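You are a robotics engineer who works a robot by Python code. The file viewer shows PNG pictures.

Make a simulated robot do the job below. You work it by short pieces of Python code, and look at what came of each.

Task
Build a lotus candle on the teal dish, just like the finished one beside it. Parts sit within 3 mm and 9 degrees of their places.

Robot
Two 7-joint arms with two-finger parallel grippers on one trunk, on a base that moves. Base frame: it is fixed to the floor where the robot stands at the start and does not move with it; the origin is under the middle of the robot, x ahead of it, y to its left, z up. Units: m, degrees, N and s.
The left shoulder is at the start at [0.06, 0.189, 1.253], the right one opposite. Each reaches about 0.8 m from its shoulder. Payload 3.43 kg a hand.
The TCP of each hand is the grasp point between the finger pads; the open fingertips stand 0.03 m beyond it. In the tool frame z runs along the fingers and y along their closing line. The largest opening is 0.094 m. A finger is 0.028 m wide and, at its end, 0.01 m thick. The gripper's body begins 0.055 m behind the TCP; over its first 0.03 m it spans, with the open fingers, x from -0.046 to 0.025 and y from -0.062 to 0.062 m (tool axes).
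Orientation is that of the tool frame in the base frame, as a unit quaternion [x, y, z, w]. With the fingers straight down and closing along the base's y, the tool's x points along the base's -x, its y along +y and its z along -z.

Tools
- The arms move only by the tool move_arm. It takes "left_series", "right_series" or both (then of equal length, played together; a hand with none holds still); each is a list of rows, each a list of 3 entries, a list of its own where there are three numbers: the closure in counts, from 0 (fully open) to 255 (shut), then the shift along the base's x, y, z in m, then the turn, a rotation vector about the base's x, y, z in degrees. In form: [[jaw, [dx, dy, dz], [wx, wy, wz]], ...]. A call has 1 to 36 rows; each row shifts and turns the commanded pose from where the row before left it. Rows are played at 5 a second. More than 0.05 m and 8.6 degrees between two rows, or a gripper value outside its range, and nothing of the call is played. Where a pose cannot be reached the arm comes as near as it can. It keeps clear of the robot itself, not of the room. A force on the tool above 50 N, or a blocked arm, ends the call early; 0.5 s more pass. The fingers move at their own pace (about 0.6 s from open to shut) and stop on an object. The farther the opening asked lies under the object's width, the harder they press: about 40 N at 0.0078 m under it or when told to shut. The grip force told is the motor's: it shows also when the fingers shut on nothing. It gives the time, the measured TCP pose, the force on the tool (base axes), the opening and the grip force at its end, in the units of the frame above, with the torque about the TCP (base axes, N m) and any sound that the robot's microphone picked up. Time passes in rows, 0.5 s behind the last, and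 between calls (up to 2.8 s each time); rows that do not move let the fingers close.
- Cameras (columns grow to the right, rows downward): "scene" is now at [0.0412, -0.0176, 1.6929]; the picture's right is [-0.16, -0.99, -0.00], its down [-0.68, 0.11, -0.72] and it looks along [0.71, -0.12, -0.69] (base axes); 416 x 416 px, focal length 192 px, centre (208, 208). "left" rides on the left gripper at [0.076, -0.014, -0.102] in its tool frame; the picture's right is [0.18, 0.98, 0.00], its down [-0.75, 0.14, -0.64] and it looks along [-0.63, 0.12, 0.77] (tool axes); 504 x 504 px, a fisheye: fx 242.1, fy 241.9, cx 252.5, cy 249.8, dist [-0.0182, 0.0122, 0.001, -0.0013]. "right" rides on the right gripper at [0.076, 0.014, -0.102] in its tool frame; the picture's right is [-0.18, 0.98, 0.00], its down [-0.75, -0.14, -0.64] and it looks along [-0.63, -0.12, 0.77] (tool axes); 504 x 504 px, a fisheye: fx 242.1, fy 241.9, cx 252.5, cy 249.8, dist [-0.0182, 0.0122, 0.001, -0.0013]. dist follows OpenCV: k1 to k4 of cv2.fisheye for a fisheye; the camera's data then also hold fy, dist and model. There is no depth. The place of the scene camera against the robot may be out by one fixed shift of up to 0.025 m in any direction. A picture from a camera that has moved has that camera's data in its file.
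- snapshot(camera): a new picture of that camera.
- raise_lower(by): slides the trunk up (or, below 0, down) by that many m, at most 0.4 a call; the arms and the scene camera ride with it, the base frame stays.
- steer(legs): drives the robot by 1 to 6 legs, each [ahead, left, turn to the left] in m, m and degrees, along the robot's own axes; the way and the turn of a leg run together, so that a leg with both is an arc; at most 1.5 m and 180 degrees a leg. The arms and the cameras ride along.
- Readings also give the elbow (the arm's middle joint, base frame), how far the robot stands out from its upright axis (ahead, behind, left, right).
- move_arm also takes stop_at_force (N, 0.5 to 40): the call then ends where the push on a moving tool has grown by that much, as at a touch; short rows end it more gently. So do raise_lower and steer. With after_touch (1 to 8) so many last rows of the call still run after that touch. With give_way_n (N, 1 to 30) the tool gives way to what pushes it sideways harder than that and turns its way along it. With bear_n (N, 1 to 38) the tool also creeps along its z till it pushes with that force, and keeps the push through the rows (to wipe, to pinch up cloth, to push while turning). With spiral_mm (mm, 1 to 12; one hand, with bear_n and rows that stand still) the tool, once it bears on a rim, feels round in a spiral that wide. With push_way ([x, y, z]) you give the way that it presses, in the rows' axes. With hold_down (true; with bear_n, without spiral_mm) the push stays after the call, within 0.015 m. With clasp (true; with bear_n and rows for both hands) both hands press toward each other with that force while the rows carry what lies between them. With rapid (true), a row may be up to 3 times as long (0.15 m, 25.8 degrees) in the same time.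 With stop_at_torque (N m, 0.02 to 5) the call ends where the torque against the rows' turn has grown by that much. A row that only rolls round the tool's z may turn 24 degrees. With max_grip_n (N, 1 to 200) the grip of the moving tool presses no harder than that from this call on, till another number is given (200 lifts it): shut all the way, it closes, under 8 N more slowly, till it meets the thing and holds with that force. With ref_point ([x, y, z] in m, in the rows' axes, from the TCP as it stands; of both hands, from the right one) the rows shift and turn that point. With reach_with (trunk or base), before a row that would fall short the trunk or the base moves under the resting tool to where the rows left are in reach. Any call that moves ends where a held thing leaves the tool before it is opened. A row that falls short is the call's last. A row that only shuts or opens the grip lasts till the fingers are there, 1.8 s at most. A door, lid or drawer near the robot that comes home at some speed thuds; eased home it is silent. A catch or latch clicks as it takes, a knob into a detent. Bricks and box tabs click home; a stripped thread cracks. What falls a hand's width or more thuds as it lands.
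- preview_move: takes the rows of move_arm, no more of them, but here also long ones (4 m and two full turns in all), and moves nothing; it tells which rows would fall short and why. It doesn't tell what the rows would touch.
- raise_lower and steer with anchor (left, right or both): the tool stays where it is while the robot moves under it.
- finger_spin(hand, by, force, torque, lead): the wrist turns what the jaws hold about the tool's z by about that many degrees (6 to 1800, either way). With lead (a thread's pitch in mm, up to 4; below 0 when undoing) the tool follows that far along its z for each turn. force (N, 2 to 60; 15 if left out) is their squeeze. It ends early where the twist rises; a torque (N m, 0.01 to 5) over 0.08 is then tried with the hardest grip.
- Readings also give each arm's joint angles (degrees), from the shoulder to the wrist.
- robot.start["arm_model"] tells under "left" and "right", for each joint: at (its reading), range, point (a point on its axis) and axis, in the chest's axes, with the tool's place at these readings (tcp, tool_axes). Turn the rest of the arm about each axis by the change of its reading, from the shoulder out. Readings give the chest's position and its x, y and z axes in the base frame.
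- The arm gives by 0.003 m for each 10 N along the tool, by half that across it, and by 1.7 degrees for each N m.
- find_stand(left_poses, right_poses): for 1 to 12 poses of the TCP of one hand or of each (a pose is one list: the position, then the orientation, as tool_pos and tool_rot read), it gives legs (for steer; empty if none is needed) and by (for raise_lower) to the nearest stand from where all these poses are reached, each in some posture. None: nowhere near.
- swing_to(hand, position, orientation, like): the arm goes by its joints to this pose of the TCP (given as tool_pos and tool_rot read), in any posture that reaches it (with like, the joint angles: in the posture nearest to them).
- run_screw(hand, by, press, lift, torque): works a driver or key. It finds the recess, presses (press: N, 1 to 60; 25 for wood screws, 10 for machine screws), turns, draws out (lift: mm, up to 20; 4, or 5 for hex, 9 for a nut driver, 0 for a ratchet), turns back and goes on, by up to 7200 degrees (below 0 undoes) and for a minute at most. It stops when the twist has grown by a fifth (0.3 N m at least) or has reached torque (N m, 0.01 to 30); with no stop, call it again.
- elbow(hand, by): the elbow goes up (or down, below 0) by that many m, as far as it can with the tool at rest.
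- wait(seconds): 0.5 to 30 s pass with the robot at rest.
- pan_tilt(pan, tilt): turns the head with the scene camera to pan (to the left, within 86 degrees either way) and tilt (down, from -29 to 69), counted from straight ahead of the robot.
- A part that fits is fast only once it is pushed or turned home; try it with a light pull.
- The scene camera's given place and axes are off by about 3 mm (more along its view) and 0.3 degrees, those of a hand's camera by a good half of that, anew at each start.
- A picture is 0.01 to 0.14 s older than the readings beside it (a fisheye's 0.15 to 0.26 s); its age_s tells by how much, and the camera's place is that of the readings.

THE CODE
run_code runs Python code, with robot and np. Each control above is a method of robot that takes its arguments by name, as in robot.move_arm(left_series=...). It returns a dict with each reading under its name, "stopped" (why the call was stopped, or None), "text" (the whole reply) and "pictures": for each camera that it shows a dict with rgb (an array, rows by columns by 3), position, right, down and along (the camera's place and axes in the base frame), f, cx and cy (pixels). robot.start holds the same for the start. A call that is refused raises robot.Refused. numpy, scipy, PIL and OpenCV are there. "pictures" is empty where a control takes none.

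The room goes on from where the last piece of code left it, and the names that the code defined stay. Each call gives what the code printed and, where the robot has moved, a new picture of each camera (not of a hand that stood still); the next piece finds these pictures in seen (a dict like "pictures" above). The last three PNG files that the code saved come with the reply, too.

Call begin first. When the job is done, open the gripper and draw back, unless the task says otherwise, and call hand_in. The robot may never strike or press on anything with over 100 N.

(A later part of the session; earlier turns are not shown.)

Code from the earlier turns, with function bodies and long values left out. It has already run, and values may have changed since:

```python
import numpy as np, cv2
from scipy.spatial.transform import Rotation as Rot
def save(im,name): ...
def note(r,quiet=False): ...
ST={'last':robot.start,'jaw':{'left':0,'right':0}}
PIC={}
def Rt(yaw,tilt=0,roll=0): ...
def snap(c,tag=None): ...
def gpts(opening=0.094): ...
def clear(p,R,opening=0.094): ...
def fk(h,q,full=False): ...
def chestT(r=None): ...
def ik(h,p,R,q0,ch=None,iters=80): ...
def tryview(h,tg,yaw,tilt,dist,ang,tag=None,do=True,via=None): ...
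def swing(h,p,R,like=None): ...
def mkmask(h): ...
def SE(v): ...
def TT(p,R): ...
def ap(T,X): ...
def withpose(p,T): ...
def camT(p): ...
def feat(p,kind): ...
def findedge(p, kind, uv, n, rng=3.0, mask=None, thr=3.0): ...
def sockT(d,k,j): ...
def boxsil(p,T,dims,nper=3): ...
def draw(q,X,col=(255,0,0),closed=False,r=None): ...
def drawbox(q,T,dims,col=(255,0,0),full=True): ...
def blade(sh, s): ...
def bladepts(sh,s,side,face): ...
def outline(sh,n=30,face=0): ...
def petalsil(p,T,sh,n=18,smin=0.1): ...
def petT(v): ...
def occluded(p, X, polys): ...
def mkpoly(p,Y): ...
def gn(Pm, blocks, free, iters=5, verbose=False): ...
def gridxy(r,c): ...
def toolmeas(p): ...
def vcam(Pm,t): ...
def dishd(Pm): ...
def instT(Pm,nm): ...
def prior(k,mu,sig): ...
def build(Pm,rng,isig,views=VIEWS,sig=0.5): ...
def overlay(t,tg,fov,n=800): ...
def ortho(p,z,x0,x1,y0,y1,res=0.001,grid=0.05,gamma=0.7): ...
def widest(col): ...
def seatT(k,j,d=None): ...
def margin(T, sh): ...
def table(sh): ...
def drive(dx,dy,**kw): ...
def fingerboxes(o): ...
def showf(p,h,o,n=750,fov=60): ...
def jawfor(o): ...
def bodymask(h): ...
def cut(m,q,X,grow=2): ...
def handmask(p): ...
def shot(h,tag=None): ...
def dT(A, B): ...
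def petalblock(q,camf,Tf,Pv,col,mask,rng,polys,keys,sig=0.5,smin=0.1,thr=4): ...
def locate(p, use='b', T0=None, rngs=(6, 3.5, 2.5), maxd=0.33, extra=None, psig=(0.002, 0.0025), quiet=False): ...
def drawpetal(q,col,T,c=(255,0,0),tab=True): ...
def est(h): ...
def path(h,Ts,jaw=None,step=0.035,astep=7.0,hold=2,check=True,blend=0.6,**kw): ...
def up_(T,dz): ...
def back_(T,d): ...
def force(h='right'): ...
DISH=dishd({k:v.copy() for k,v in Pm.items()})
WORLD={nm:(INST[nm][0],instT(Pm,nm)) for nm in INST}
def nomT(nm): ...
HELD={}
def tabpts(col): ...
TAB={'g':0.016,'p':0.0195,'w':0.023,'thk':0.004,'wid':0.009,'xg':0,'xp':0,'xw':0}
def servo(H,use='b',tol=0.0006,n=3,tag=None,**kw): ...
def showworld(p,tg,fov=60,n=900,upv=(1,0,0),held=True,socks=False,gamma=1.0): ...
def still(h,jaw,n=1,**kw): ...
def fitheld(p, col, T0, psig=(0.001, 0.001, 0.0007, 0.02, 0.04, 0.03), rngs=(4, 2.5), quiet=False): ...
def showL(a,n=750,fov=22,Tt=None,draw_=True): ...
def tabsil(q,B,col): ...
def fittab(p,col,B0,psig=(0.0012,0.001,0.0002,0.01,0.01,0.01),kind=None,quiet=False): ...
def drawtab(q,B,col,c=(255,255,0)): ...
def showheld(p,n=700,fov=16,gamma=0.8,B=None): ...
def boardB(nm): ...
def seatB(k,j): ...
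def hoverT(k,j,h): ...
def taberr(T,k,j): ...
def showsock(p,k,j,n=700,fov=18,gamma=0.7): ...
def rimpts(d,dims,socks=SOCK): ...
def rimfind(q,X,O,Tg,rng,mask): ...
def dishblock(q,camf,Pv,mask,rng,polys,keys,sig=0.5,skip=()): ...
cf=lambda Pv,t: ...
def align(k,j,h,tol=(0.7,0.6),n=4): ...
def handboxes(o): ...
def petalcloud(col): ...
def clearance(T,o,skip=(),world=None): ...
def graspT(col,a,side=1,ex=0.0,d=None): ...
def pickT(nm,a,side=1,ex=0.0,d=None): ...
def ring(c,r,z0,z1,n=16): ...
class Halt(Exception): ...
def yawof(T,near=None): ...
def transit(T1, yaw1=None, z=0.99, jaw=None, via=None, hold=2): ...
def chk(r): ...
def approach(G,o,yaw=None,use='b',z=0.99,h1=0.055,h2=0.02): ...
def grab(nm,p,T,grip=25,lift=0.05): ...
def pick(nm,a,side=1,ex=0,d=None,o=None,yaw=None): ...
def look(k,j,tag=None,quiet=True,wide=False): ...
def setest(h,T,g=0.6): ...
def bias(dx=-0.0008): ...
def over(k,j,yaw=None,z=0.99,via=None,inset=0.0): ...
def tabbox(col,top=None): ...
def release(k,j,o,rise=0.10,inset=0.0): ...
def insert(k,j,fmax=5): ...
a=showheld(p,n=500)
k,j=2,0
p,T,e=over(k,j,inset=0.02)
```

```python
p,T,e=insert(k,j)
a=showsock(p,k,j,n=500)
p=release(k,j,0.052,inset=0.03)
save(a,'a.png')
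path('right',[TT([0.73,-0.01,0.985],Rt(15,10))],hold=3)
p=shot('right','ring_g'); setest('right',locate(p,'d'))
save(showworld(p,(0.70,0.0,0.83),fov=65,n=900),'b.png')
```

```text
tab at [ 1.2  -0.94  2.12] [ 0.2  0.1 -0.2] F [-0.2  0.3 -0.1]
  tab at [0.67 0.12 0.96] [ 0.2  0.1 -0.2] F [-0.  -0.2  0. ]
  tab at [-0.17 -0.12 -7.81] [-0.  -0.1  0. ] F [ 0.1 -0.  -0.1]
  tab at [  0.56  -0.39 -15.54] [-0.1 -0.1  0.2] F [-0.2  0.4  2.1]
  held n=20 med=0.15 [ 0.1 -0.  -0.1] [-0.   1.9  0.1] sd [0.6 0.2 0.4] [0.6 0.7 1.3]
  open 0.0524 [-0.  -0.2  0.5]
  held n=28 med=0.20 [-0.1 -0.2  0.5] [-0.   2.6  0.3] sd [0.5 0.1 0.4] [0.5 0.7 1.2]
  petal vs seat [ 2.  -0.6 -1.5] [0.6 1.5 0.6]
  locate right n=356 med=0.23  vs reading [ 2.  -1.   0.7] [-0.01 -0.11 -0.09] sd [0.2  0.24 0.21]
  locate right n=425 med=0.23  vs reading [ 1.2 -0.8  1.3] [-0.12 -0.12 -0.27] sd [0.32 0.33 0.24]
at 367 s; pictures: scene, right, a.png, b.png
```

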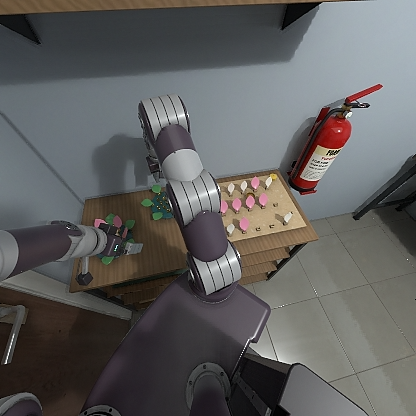

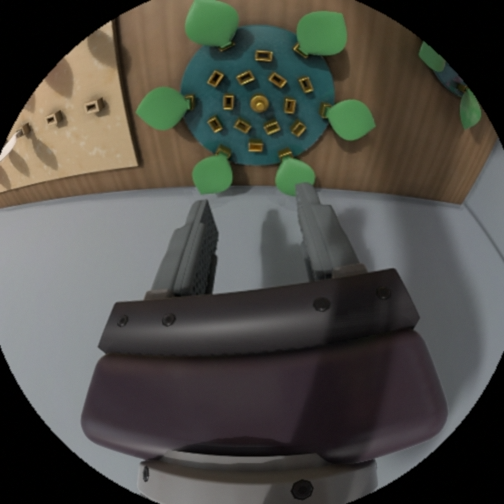

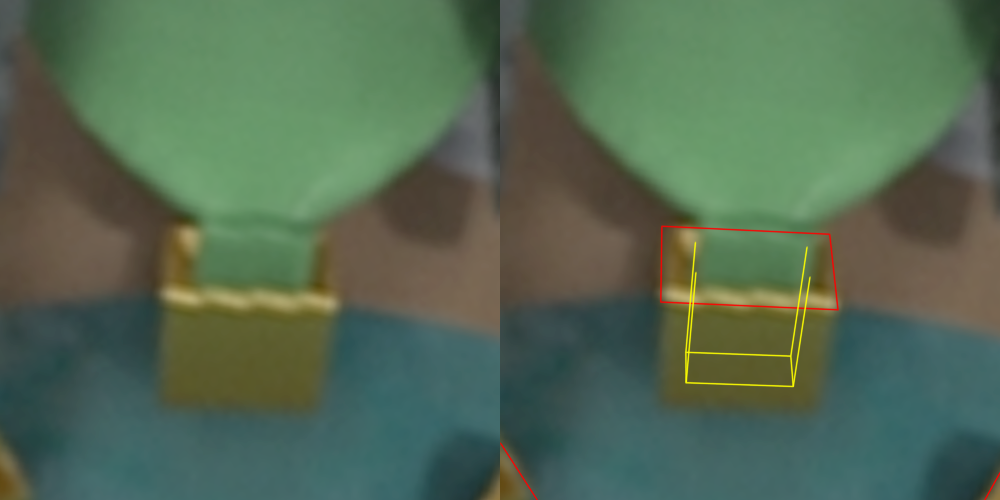

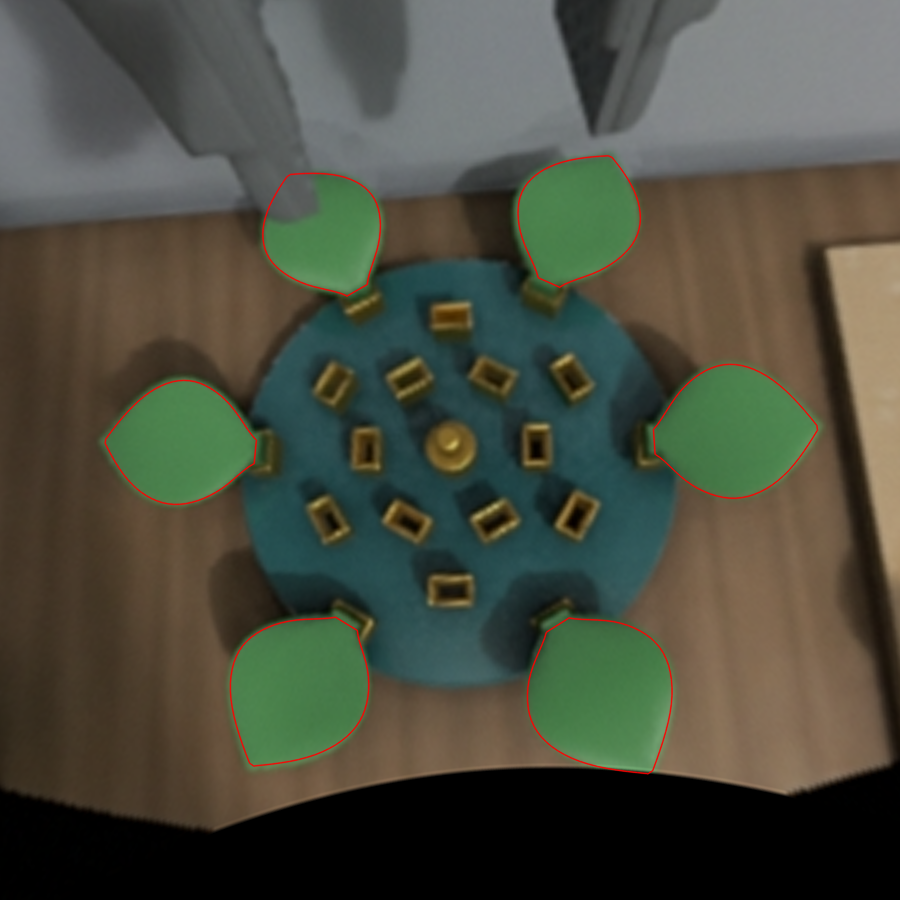

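```python
ims=[]
for nm in('d25','d20','d21'):
    pp=PIC[nm+'_rel']; ims.append(showsock(pp,2,int(nm[2]),n=500,fov=14)[:,:500])
ims2=[]
for nm in('d25','d20','d21'):
    pp=PIC[nm+'_after']; ims2.append(showsock(pp,2,int(nm[2]),n=500,fov=10)[:,:500])
save(np.vstack([np.hstack(ims),np.hstack(ims2)]),'a.png')
```

```text
at 367 s; pictures: a.png
```

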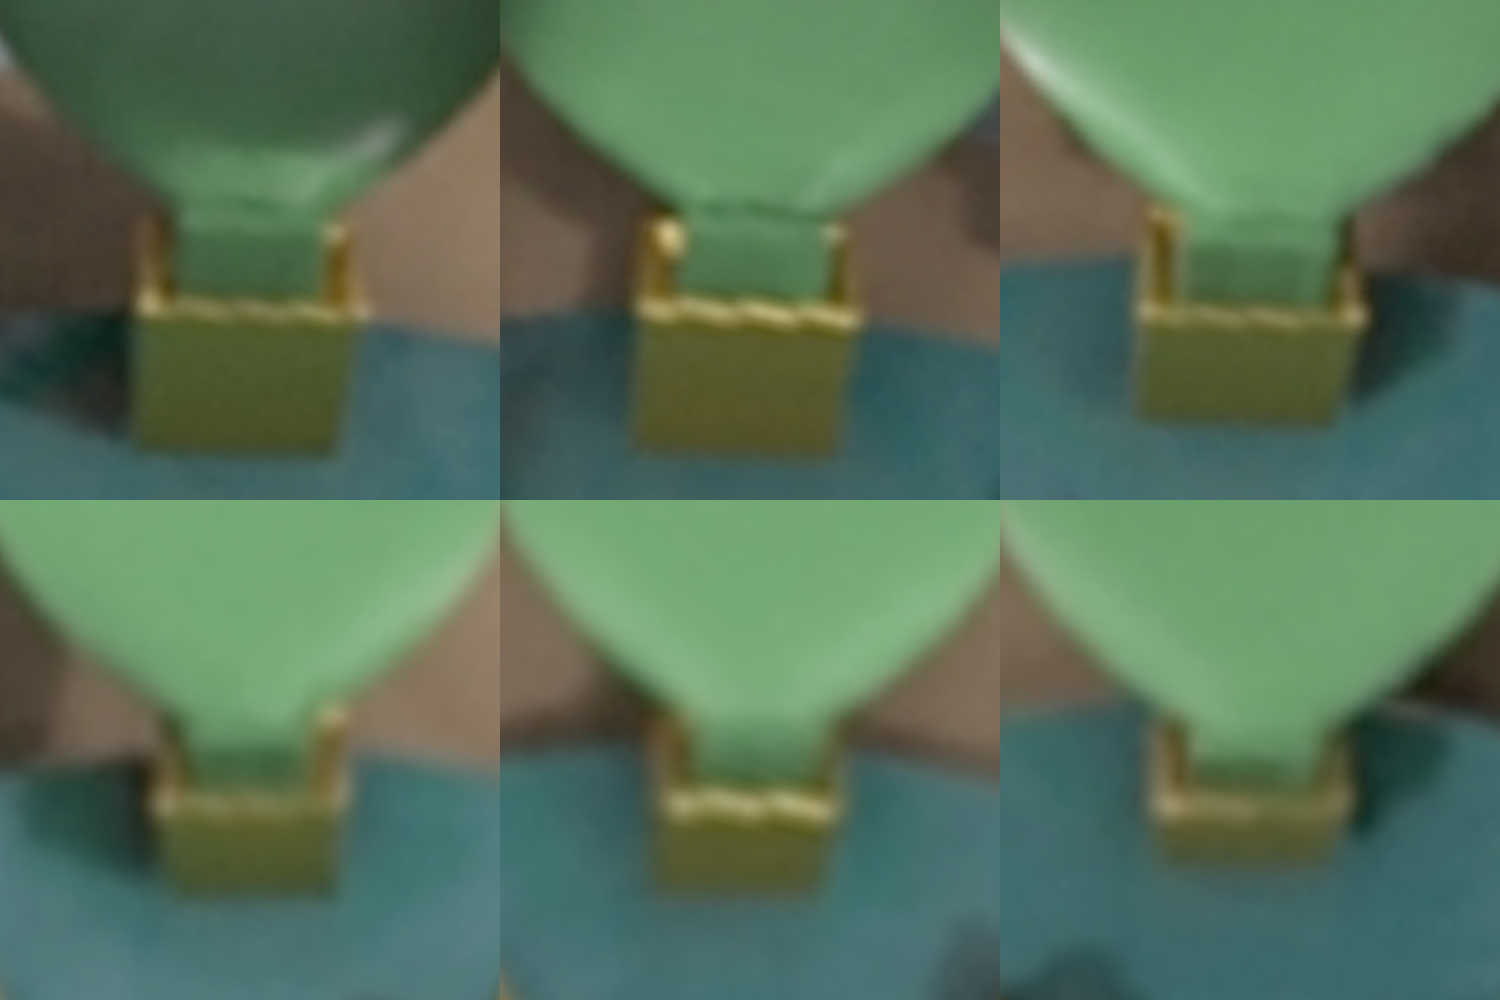

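```python
p=pick('b02',0); a=showheld(p,n=500,fov=20)
s_,x_,z_,w_,th_=widest('p'); print('widest point in tool frame',ap(HELD['T'],[[x_,0,z_]]))
k,j=1,4
print(clearance(hoverT(k,j,-0.0143),0.051))
save(a,'a.png')
```

```text
locate right n=151 med=0.25  vs reading [-0.8 -0.5  0.8] [-0.04 -0.22  0.02] sd [0.15 0.15 0.17]
  err [4.3 0.9 0.2] [-0.19  0.   -0.62] F [ 0.3 -0.4 -0.5]
  err [-0.2 -0.1 -0.3] [-0.19 -0.07 -0.1 ] F [-0.1  0.   0. ]
  locate right n=106 med=0.33  vs reading [-0.4 -0.8 -0.3] [0.11 0.   0.11] sd [0.12 0.1  0.17]
  err [-1.4  0.7 -0.1] [ 0.14  0.06 -0.12] F [ 0.2 -0.  -0.2]
  locate right n=101 med=0.41  vs reading [-0.1 -1.2 -0.6] [ 0.15 -0.02  0.1 ] sd [0.1  0.07 0.16]
  err [ 0.3 -0.1  0.7] [ 0.1   0.03 -0.14] F [0.1 0.4 0.2]
  joints [82.6, 34.0, 24.9, 113.0, -1.6, 7.7, -38.8]
  held n=30 med=0.10 [-0.4  0.2  0.6] [-0.1  0.5 -1. ] sd [0.3 0.1 0.4] [0.6 1.1 1.2]
  grip 0.0422 23.2 [ 0.3  0.2 -0.1]
  hand moved [ 0.3  0.3 -0.3] [ 0.02  0.15 -0.33]
  held n=20 med=0.08 [ 0.1 -0.   0.2] [-0.3  0.4  0.2] sd [0.4 0.1 0.5] [0.7 1.3 1.3]
  lifted 0.0422 [-0.3 -0.   0.1]
  held n=18 med=0.10 [ 0.2 -0.1 -0. ] [-0.2 -0.4 -0. ] sd [0.4 0.1 0.5] [0.7 1.3 1.4]
  tab n=14 med=0.10 [-0.06 -0.26 -0.  ] [0.  0.  0.1] bias px [-0.27] sd [0.2  0.16 0.2 ]
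widest point in tool frame [[ 0.     -0.0002  0.0212]]
gap 4.5 (d23/f) wall 66.9 floor 35.8
at 381 s; pictures: scene, right, a.png
```

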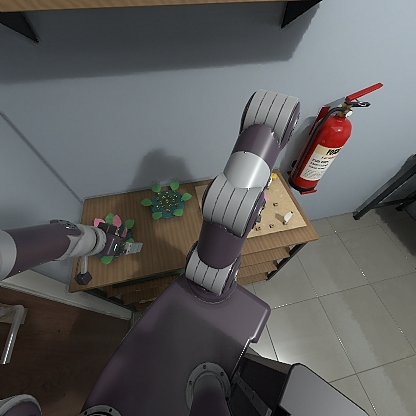

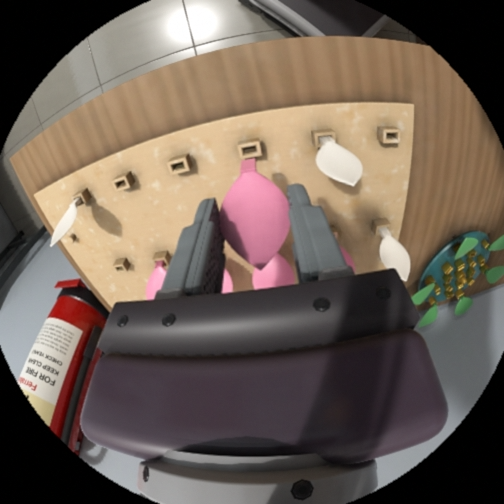

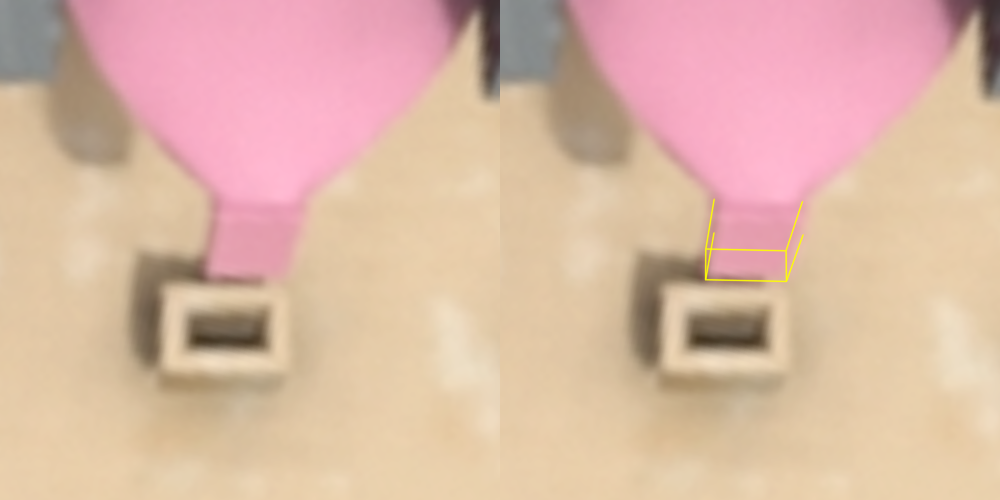

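```python
p,T,e=over(k,j)
save(showsock(p,k,j,n=600),'a.png')
```

```text
joints [35.3, 37.1, 14.5, 95.6, 0.4, 32.6, 129.2]
  locate right n=390 med=0.22  vs reading [1.7 2.9 1.6] [-0.01 -0.15 -0.16] sd [0.25 0.25 0.21]
  tab at [-2.81  0.07 46.76] [ 0.2  0.1 -0.5] F [ 0.2 -0.3 -0.4]
  locate right n=361 med=0.19  vs reading [2.  0.6 0.7] [-0.04 -0.11 -0.12] sd [0.17 0.17 0.17]
  tab at [-1.86  1.68 12.09] [0. 0. 0.] F [ 0.2 -0.5 -0.4]
  held n=20 med=0.16 [ 0.3 -0.1 -0. ] [ 0.4  0.4 -0.4] sd [0.4 0.1 0.5] [0.7 1.3 1.3]
at 389 s; pictures: scene, right, a.png
```

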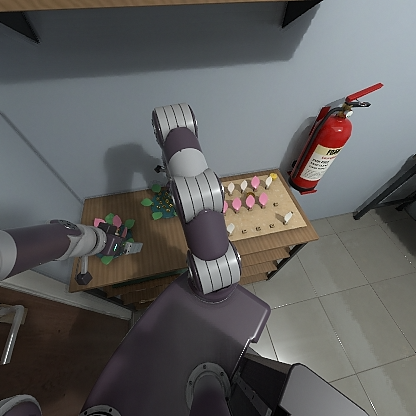

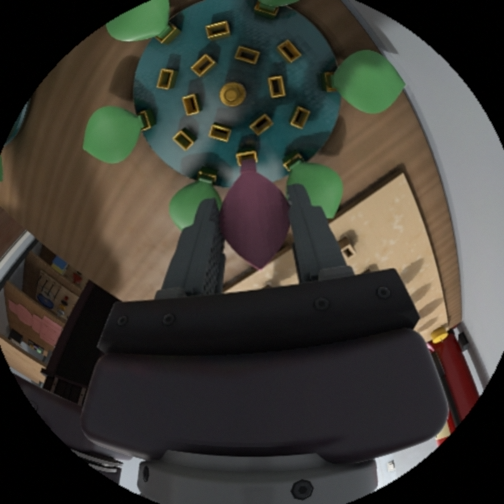

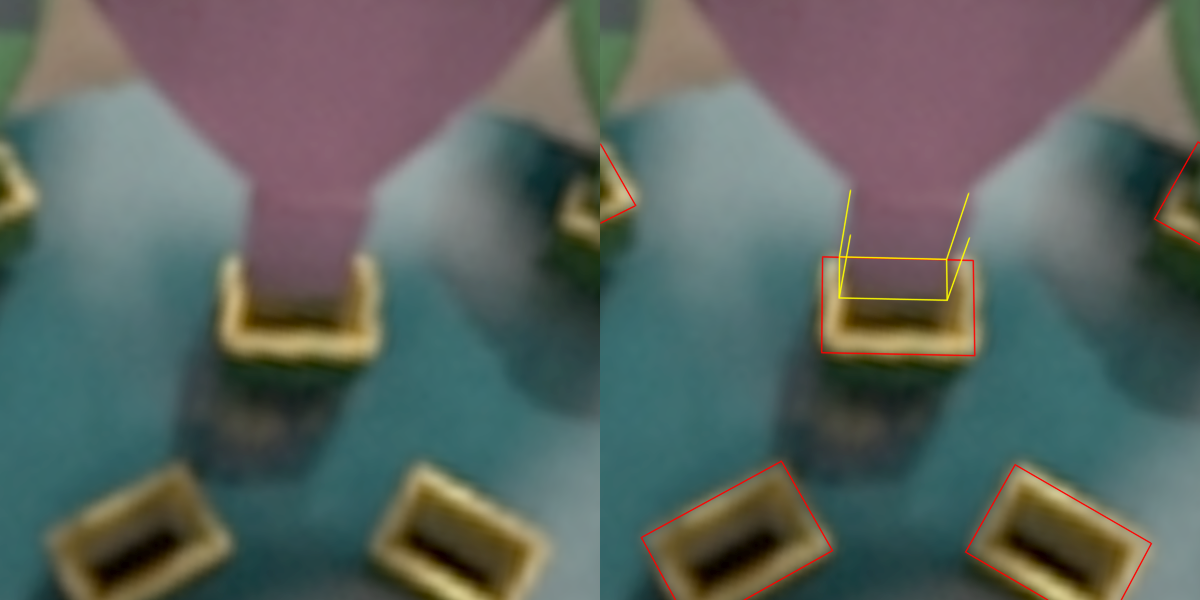

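```python
p,T,e=insert(k,j)
a=showsock(p,k,j,n=500)
p=release(k,j,0.052)
save(a,'a.png'); save(showworld(p,(0.70,0.0,0.83),fov=65,n=800),'b.png')
```

```text
tab at [-0.2   1.09  1.47] [-0.   0.1  0. ] F [0.3 0.4 0.1]
  tab at [-0.23  1.12  1.45] [-0.1  0.1  0. ] F [0.1 0.  0.1]
  tab at [-0.22  0.35  1.17] [-0.1  0.   0.1] F [ 0.   0.1 -0.4]
  tab at [-0.04  0.13 -9.12] [-0.1 -0.5 -0.4] F [-1.2 -0.   0.5]
  tab at [  0.58   0.11 -14.97] [-0.  -0.5 -0.4] F [-1.1 -0.4  4.2]
  held n=20 med=0.26 [-0.2 -0.1 -0. ] [-0.2  2.6  0.4] sd [0.4 0.1 0.5] [0.7 1.4 1.3]
  open 0.0521 [-0.2  0.2  0.3]
  held n=32 med=0.28 [-0.9  0.3  0.4] [-0.   1.3 -0.2] sd [0.3 0.1 0.4] [0.6 1.3 1.2]
  petal vs seat [0.3 0.3 0.3] [ 0.3  2.6 -0.9]
  locate right n=457 med=0.29  vs reading [0.7 1.5 2.2] [-0.03 -0.14 -0.25] sd [0.34 0.32 0.27]
at 404 s; pictures: scene, right, a.png, b.png
```

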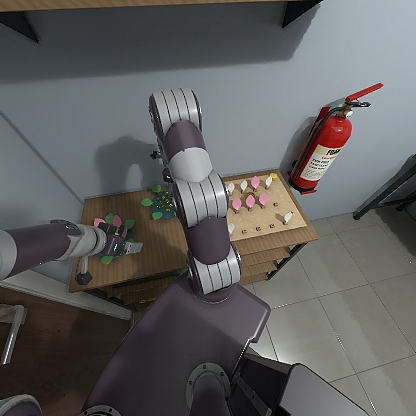

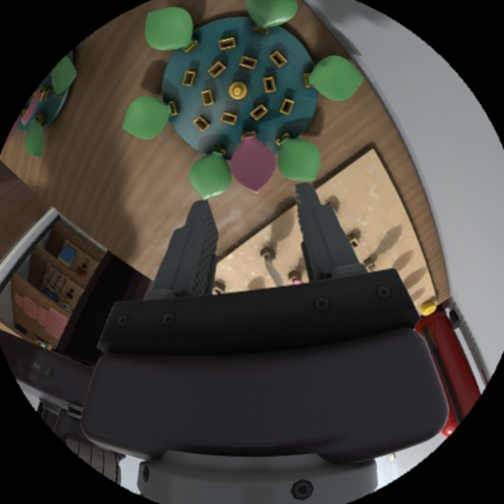

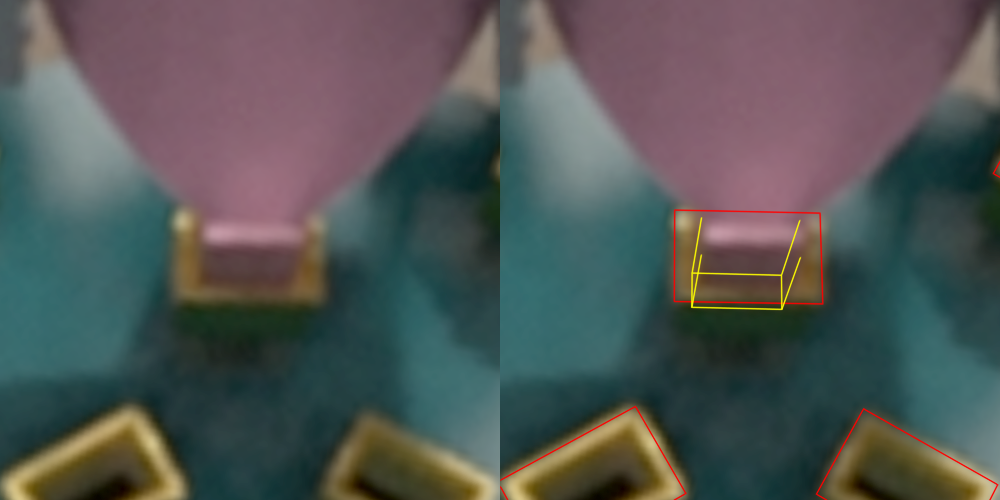

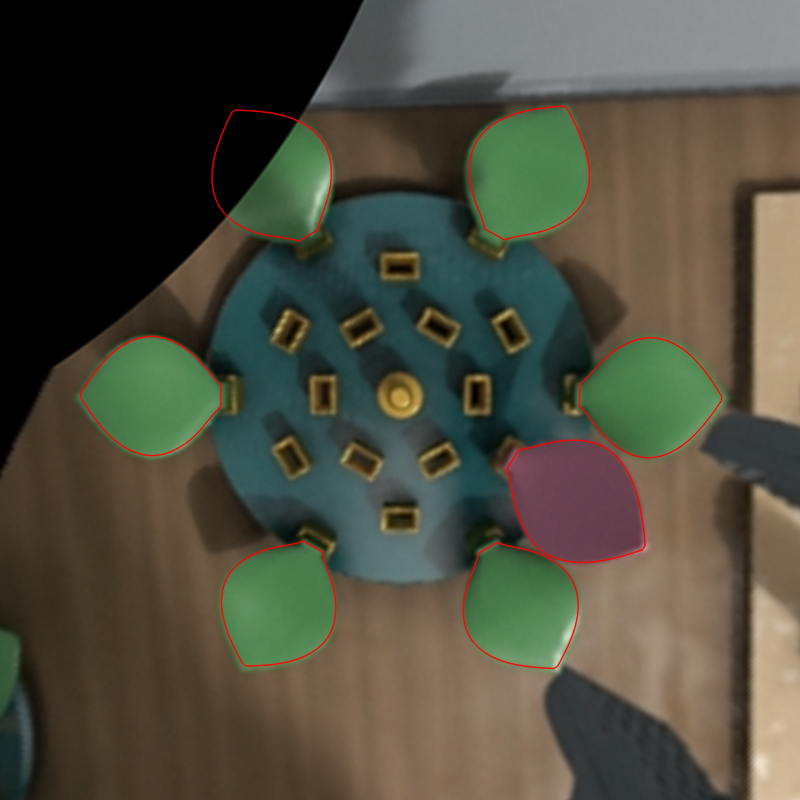

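```python
def tabok(lim=0.0025):
    E=np.linalg.inv(HELD['B0'])@HELD['B']
    if np.linalg.norm(E[:3,3])>lim: raise Halt('tab moved in the hand')
def cycle(nm,a,k,j,o=0.052,inset=0.0,**kw):
    p=pick(nm,a,**kw); A=showheld(p,n=400,fov=20); save(A,'a.png'); tabok()
    print(' ',clearance(hoverT(k,j,-0.0143),o))
    p,T,e=over(k,j,inset=inset); B=showsock(p,k,j,n=400); save(np.vstack([A,B]),'a.png')
    p,T,e=insert(k,j); C=showsock(p,k,j,n=400); save(np.vstack([A,B,C]),'a.png')
    p=release(k,j,o,inset=inset); save(showworld(p,(0.70,0.0,0.84),fov=65,n=800),'b.png')
cycle('b11',0,1,3)
```

```text
locate right n=198 med=0.29  vs reading [-0.7  0.2 -0. ] [-0.1  -0.12  0.02] sd [0.17 0.12 0.15]
  err [2.  1.2 0.8] [ 0.41  0.11 -0.03] F [ 0.5 -0.2 -0.6]
  locate right n=173 med=0.35  vs reading [ 0.3 -0.6 -0.2] [-0.02  0.04 -0.08] sd [0.11 0.08 0.12]
  err [ 0.1  1.1 -0.4] [-0.12 -0.12 -0.02] F [ 0.2 -0.1  0.2]
  err [-1.2  1.2 -0.1] [-0.07 -0.08  0.01] F [ 0.1  0.  -0.2]
  err [0.5 0.4 0. ] [-0.13 -0.09 -0.02] F [-0.   0.1  0.2]
  locate right n=163 med=0.35  vs reading [ 0.2 -1.   0.2] [-0.11 -0.02 -0.09] sd [0.09 0.06 0.11]
  err [-0.7 -0.1 -0.6] [-0.09 -0.05  0.01] F [ 0.1 -0.1 -0.2]
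  joints [64.2, 37.5, 23.8, 99.2, 0.6, 19.6, -22.4]
  held n=31 med=0.11 [-0.3  0.1  0.6] [-0.4 -0.1 -0.7] sd [0.3 0.1 0.4] [0.6 1.1 1.2]
  grip 0.0423 23.1 [ 0.2 -0.1  0.3]
  hand moved [-0.1  0.2  0.3] [-0.33  0.01  0.03]
  held n=21 med=0.07 [-0.1  0.   0. ] [ 0.1 -0.1 -0.4] sd [0.4 0.1 0.5] [0.6 1.2 1.3]
  lifted 0.0423 [-0.3  0.2  0. ]
  held n=21 med=0.11 [ 0.1 -0.1 -0.2] [-0.3 -1.6 -0.5] sd [0.4 0.1 0.5] [0.6 1.1 1.3]
  tab n=13 med=0.18 [0.74 0.2  0.  ] [ 0.  -0.   0.1] bias px [-0.26] sd [0.2  0.17 0.2 ]
  gap 6.2 (d22/f) wall 81.9 floor 37.9
  joints [26.4, 30.6, 21.1, 97.6, 1.0, 30.4, -162.5]
  locate right n=422 med=0.20  vs reading [1.9 0.6 0.3] [-0.05 -0.14 -0.07] sd [0.24 0.24 0.21]
  tab at [-0.9   2.82 47.59] [-0.3  0.1 -0.5] F [ 0.1 -0.  -0.8]
  locate right n=384 med=0.15  vs reading [1.3 0.8 0.4] [ 0.08 -0.17 -0.13] sd [0.15 0.16 0.17]
  tab at [-0.33 -1.92 10.21] [-0.2 -0.1 -0. ] F [ 0.3  0.4 -0.2]
  held n=21 med=0.22 [ 0.4 -0.1 -0.2] [0.4 1.1 0.6] sd [0.4 0.1 0.5] [0.6 1.2 1.3]
  tab at [-1.2  -0.95  2.34] [ 0.3  0.1 -0. ] F [ 0.1 -0.2 -0.1]
  tab at [-0.65 -0.89  0.94] [-0.1  0.1 -0.1] F [-0.3  0.3  0.2]
  tab at [-0.71  0.63  0.62] [ 0.4 -0.1 -0. ] F [ 0.4 -0.3  0.2]
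  tab at [-0.85  0.02 -7.87] [-0.4  0.   0.1] F [-0.1  2.7  1.1]
STOPPED: stopped in row 17 (right hand): the force on the tool changed by as much as was asked; the commanded pose now lies on the row's line, as far along as the tool got
  tab at [ -0.34  -0.02 -14.35] [-0.4  0.   0.1] F [0.  0.3 1.1]
  held n=21 med=0.13 [ 0.  -0.  -0.1] [0.1 1.1 0.4] sd [0.4 0.1 0.5] [0.7 1.2 1.3]
  open 0.0525 [-0.4 -0.4  0.2]
  held n=33 med=0.14 [-0.2 -0.   0.1] [0.2 1.5 0.6] sd [0.3 0.1 0.4] [0.6 1.1 1.2]
  petal vs seat [ 0.1 -0.2  0.5] [0.5 2.5 0.6]
  locate right n=480 med=0.25  vs reading [2.  0.8 1.4] [ 0.01 -0.17 -0.22] sd [0.33 0.32 0.26]
at 444 s; pictures: scene, right, a.png, b.png
```

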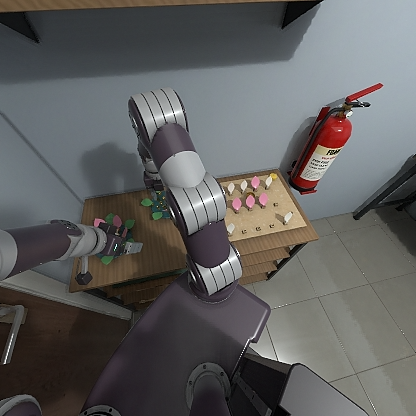

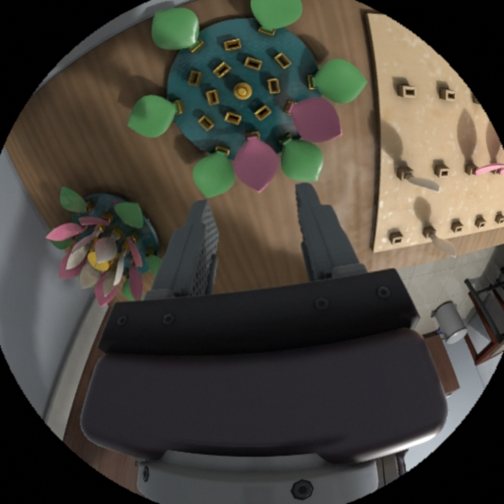

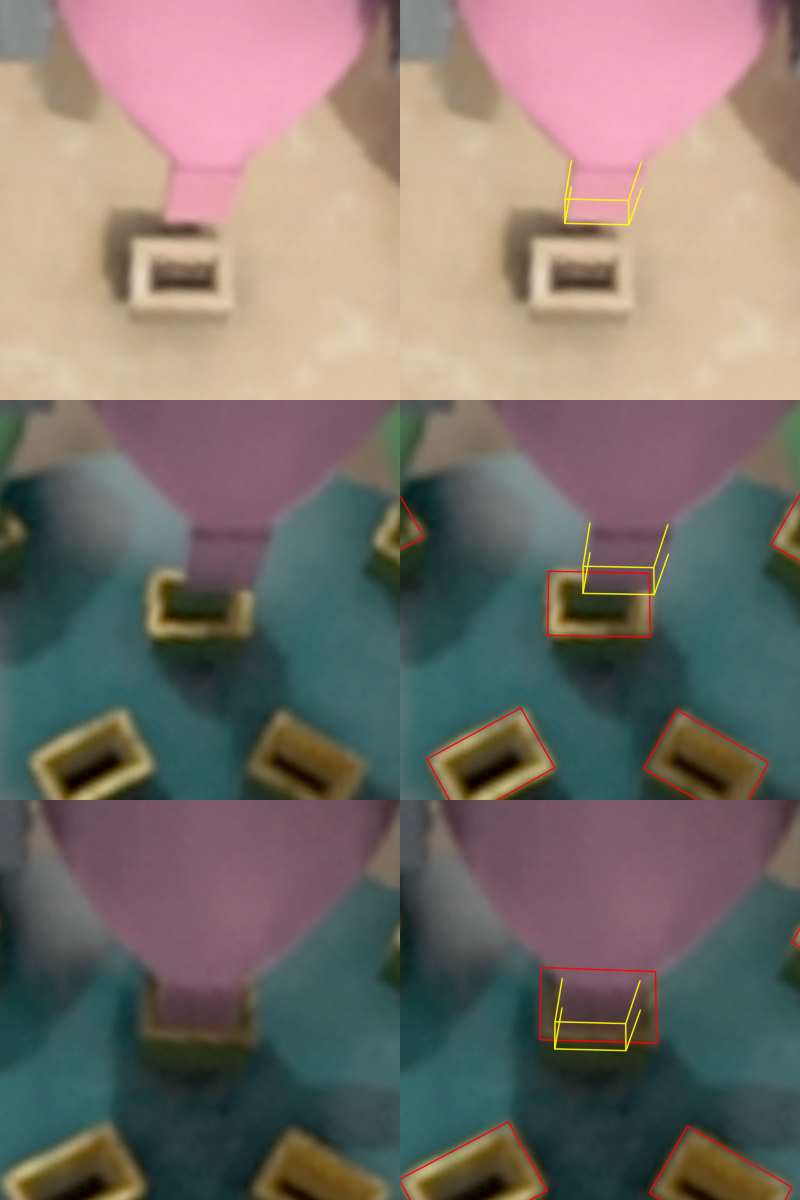

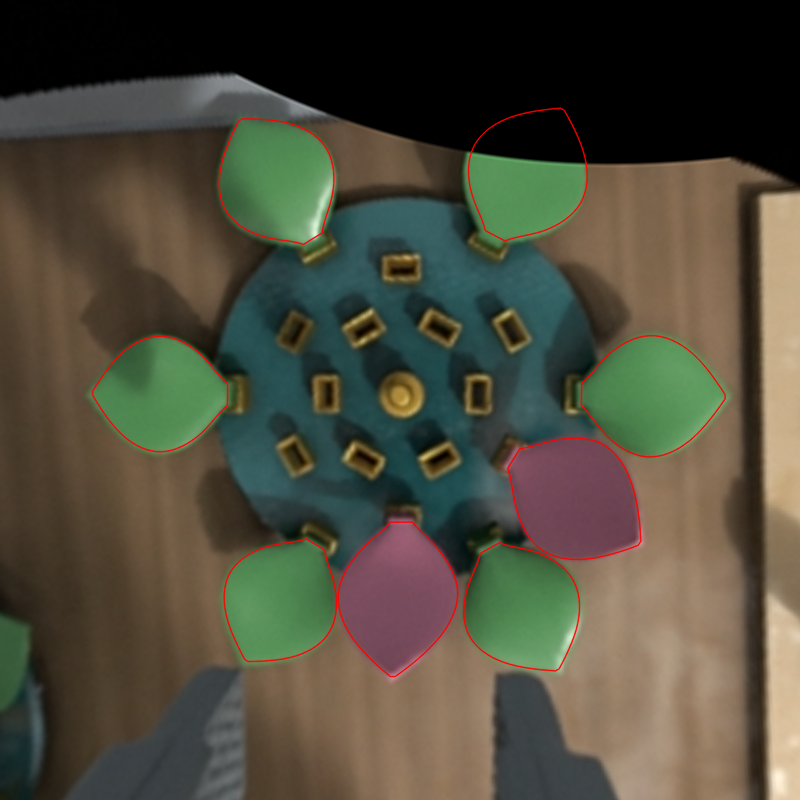

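```python
cycle('b12',0,1,2)
```

```text
locate right n=190 med=0.31  vs reading [ 0.2 -0.8 -0.3] [-0.05 -0.16  0.  ] sd [0.16 0.13 0.12]
  err [ 5.3  3.9 -0.7] [ 0.18  0.1  -0.15] F [ 0.1 -0.4 -0.8]
  err [ 0.5  0.3 -0.1] [ 0.2  -0.04 -0.13] F [ 0.   0.1 -0.2]
  locate right n=132 med=0.29  vs reading [ 1.5 -0.2  0.6] [-0.03  0.04  0.03] sd [0.11 0.09 0.11]
  err [-0.5 -1.   0.9] [-0.37 -0.22 -0.11] F [ 0.3 -0.3  0.1]
  locate right n=127 med=0.35  vs reading [ 0.6 -0.8 -0.3] [-0.09  0.02  0.01] sd [0.08 0.08 0.1 ]
  err [-1.4 -0.8 -1.2] [0.13 0.14 0.35] F [ 0.2  0.3 -0.3]
  err [-0.4  0.1  0. ] [ 0.12  0.1  -0.15] F [-0.2  0.1  0.1]
  joints [72.8, 40.0, 24.2, 91.4, -0.1, 24.2, -30.4]
  held n=31 med=0.13 [-0.3  0.1  0.7] [-0.2 -0.  -0.6] sd [0.3 0.1 0.4] [0.6 1.1 1.2]
  grip 0.0422 22.6 [0.2 0.  0.1]
  hand moved [0.3 0.  0.2] [-0.03  0.17 -0.07]
  held n=21 med=0.09 [ 0.1 -0.3  0.1] [ 0.4 -0.  -0.4] sd [0.4 0.1 0.5] [0.6 1.2 1.3]
  lifted 0.0422 [-0.4 -0.1  0.2]
  held n=21 med=0.14 [-0.  -0.1 -0.1] [-0.2 -1.1 -0.3] sd [0.4 0.1 0.5] [0.6 1.2 1.3]
  tab n=13 med=0.10 [ 0.37 -0.28  0.  ] [ 0.1 -0.   0.1] bias px [-0.24] sd [0.2  0.16 0.2 ]
  gap 6.1 (d22/f) wall 92.7 floor 37.3
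  joints [19.3, 40.2, 18.0, 82.6, -0.5, 39.1, -94.3]
  locate right n=436 med=0.23  vs reading [2.6 0.8 1.3] [-0.12 -0.23 -0.16] sd [0.21 0.23 0.21]
  tab at [ 0.37 -0.63 44.18] [ 0.1  0.4 -0.6] F [ 0.4  0.  -0.3]
  locate right n=401 med=0.18  vs reading [2.4 0.5 0.8] [-0.08 -0.19 -0.13] sd [0.15 0.16 0.17]
  tab at [-1.35 -1.7  12.08] [-0.1 -0.  -0.1] F [-0.2 -0.4 -0.2]
  held n=21 med=0.13 [-0.1  0.   0.3] [0.4 0.6 0.1] sd [0.4 0.1 0.5] [0.6 1.2 1.3]
  tab at [ 0.5  -0.67  2.26] [-0. -0. -0.] F [-0.   0.1 -0.3]
  tab at [-0.65 -0.28 -9.02] [-0.  -0.1 -0. ] F [-0.4  0.4 -0. ]
  tab at [  0.19  -0.56 -14.87] [ 0.   0.  -0.1] F [-0.4 -0.7  2.7]
  held n=21 med=0.22 [-0.2 -0.   0.1] [0.2 1.2 0.1] sd [0.4 0.1 0.5] [0.7 1.3 1.3]
  open 0.0521 [ 0.2 -0.4  0.5]
  held n=33 med=0.10 [-0.6  0.   0.4] [-0.6  1.1 -0.1] sd [0.3 0.1 0.4] [0.6 1.1 1.2]
  petal vs seat [0.1 0.1 0.7] [ 0.4  1.9 -0.6]
  locate right n=489 med=0.25  vs reading [2.  1.4 0.3] [-0.1  -0.19 -0.12] sd [0.3  0.3  0.26]
at 480 s; pictures: scene, right, a.png, b.png
```

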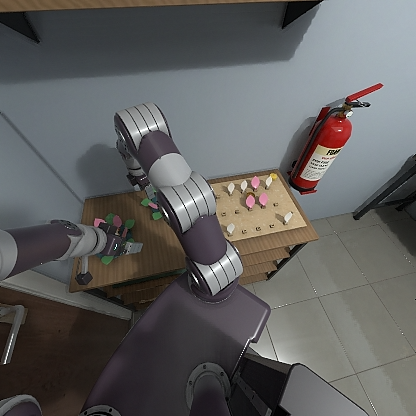

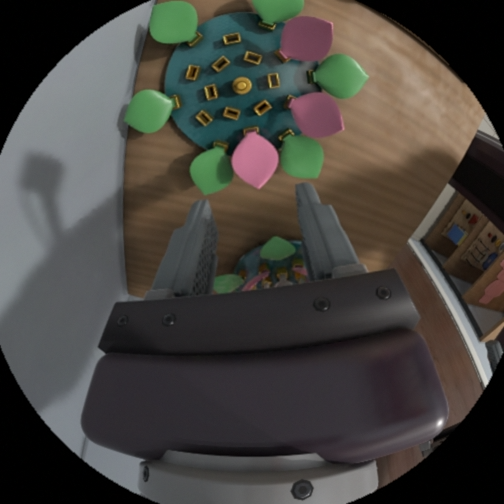

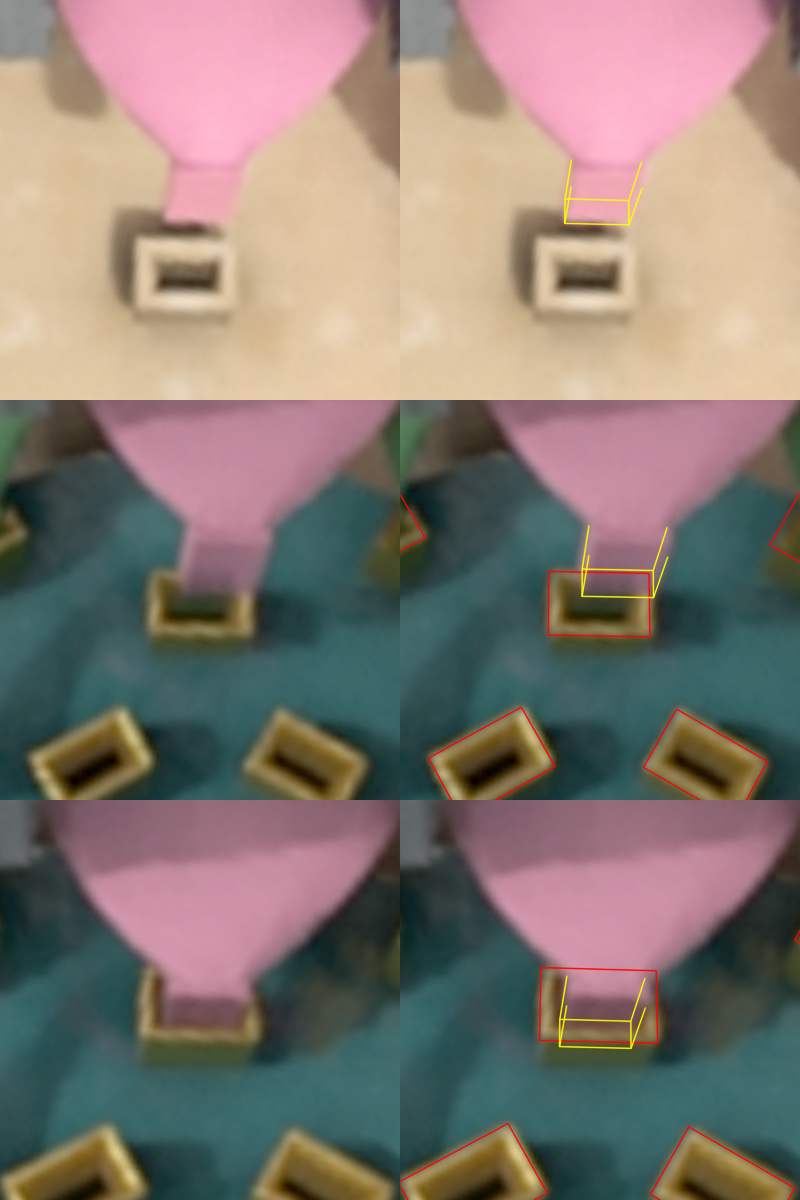

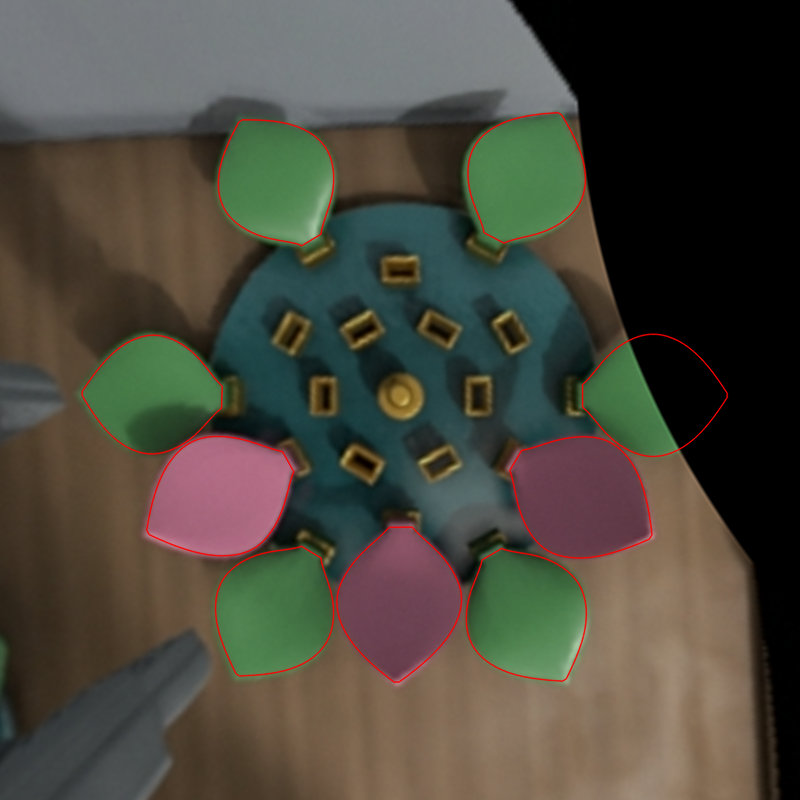

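```python
cycle('b13',15,1,5)
```

```text
locate right n=174 med=0.26  vs reading [-0.4 -1.6 -0.1] [-0.02  0.01  0.01] sd [0.15 0.13 0.12]
  err [ 2.2  2.3 -2. ] [ 0.3   0.   -0.01] F [ 0.1 -0.2 -0.4]
  err [-0.3  0.6 -0.6] [-0.26  0.07 -0.01] F [0.1 0.  0.4]
  locate right n=113 med=0.24  vs reading [ 0.4 -0.5 -0.5] [-0.29 -0.05 -0.02] sd [0.13 0.1  0.13]
  err [-0.5  0.4  1. ] [0.45 0.   0.08] F [-0.1 -0.2 -0.1]
  locate right n=67 med=0.19  vs reading [ 0.8 -0.6 -0.9] [-0.23 -0.04 -0.14] sd [0.12 0.09 0.13]
  err [-0.9  1.3  0.1] [-0.1  -0.08  0.21] F [-0.3 -0.   0. ]
  err [-0.1  0.5  0.2] [-0.15 -0.07  0.21] F [-0.   0.1 -0.2]
  joints [85.6, 36.6, 33.3, 86.1, 38.9, 16.7, -80.0]
  held n=31 med=0.16 [-0.4 -0.   0.4] [-0.6 -0.1 -0.1] sd [0.4 0.1 0.2] [0.7 1.9 1.3]
  grip 0.042 23.0 [ 0.1 -0.2  0.3]
  hand moved [ 0.1 -0.   0.2] [-0.22 -0.11  0.32]
  held n=20 med=0.14 [ 0.1 -0.6 -0. ] [ 0.6 -0.7 -0.6] sd [0.4 0.1 0.3] [0.8 2.  1.3]
  lifted 0.042 [ 0.  -0.2  0.2]
  held n=20 med=0.13 [ 0.1 -0.2 -0.2] [ 0.2 -0.6 -0.1] sd [0.4 0.1 0.3] [0.8 2.  1.3]
  tab n=22 med=0.07 [ 1.28 -0.71  0.02] [ 0.2 -0.   0. ] bias px [-0.05] sd [0.2  0.11 0.2 ]
  gap 9.4 (d24/f) wall 30.6 floor 33.6
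  joints [29.6, 43.6, 19.6, 74.8, -23.0, 40.6, 92.0]
  locate right n=420 med=0.18  vs reading [2.  1.7 1.7] [-0.06 -0.22 -0.22] sd [0.17 0.2  0.18]
  tab at [-1.    5.19 45.51] [-0.1 -0.3 -0.2] F [ 0.1  0.2 -0.3]
  tab at [ 0.75 -2.34 31.16] [-0.2 -0.2 -0.2] F [-0.  -0.2 -0.2]
  locate right n=369 med=0.15  vs reading [0.5 0.8 0.7] [-0.13 -0.07 -0.14] sd [0.1  0.13 0.15]
  tab at [ 0.81 -0.61 11.89] [ 0.3 -0.1  0.3] F [ 0.1  0.6 -0.2]
  held n=20 med=0.19 [0.3 0.  0.1] [0.3 0.7 0. ] sd [0.4 0.1 0.3] [0.8 2.  1.3]
  tab at [0.29 0.44 0.57] [0.1 0.  0. ] F [ 0.3  0.1 -0.2]
  tab at [ 0.85  0.03 -7.93] [-0.2  0.1 -0. ] F [-1.1 -0.4  1. ]
STOPPED: stopped in row 14 (right hand): the force on the tool changed by as much as was asked; the commanded pose now lies on the row's line, as far along as the tool got
  tab at [  0.08   0.04 -13.67] [-0.5 -0.1  0. ] F [-0.2 -0.1  1.2]
  held n=20 med=0.18 [-0.1  0.   0. ] [-0.1  1.2  0.4] sd [0.4 0.1 0.3] [0.8 2.  1.3]
  open 0.0522 [ 0.2 -0.4 -0.1]
  held n=32 med=0.21 [-0.5  0.3  0.1] [-0.3  1.3  0.1] sd [0.4 0.1 0.2] [0.8 2.  1.2]
  petal vs seat [-0.3  0.4  1.1] [0.4 2.  0.4]
  locate right n=455 med=0.23  vs reading [0.2 0.5 3. ] [-0.11 -0.12 -0.19] sd [0.28 0.3  0.25]
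at 515 s; pictures: scene, right, a.png, b.png
```

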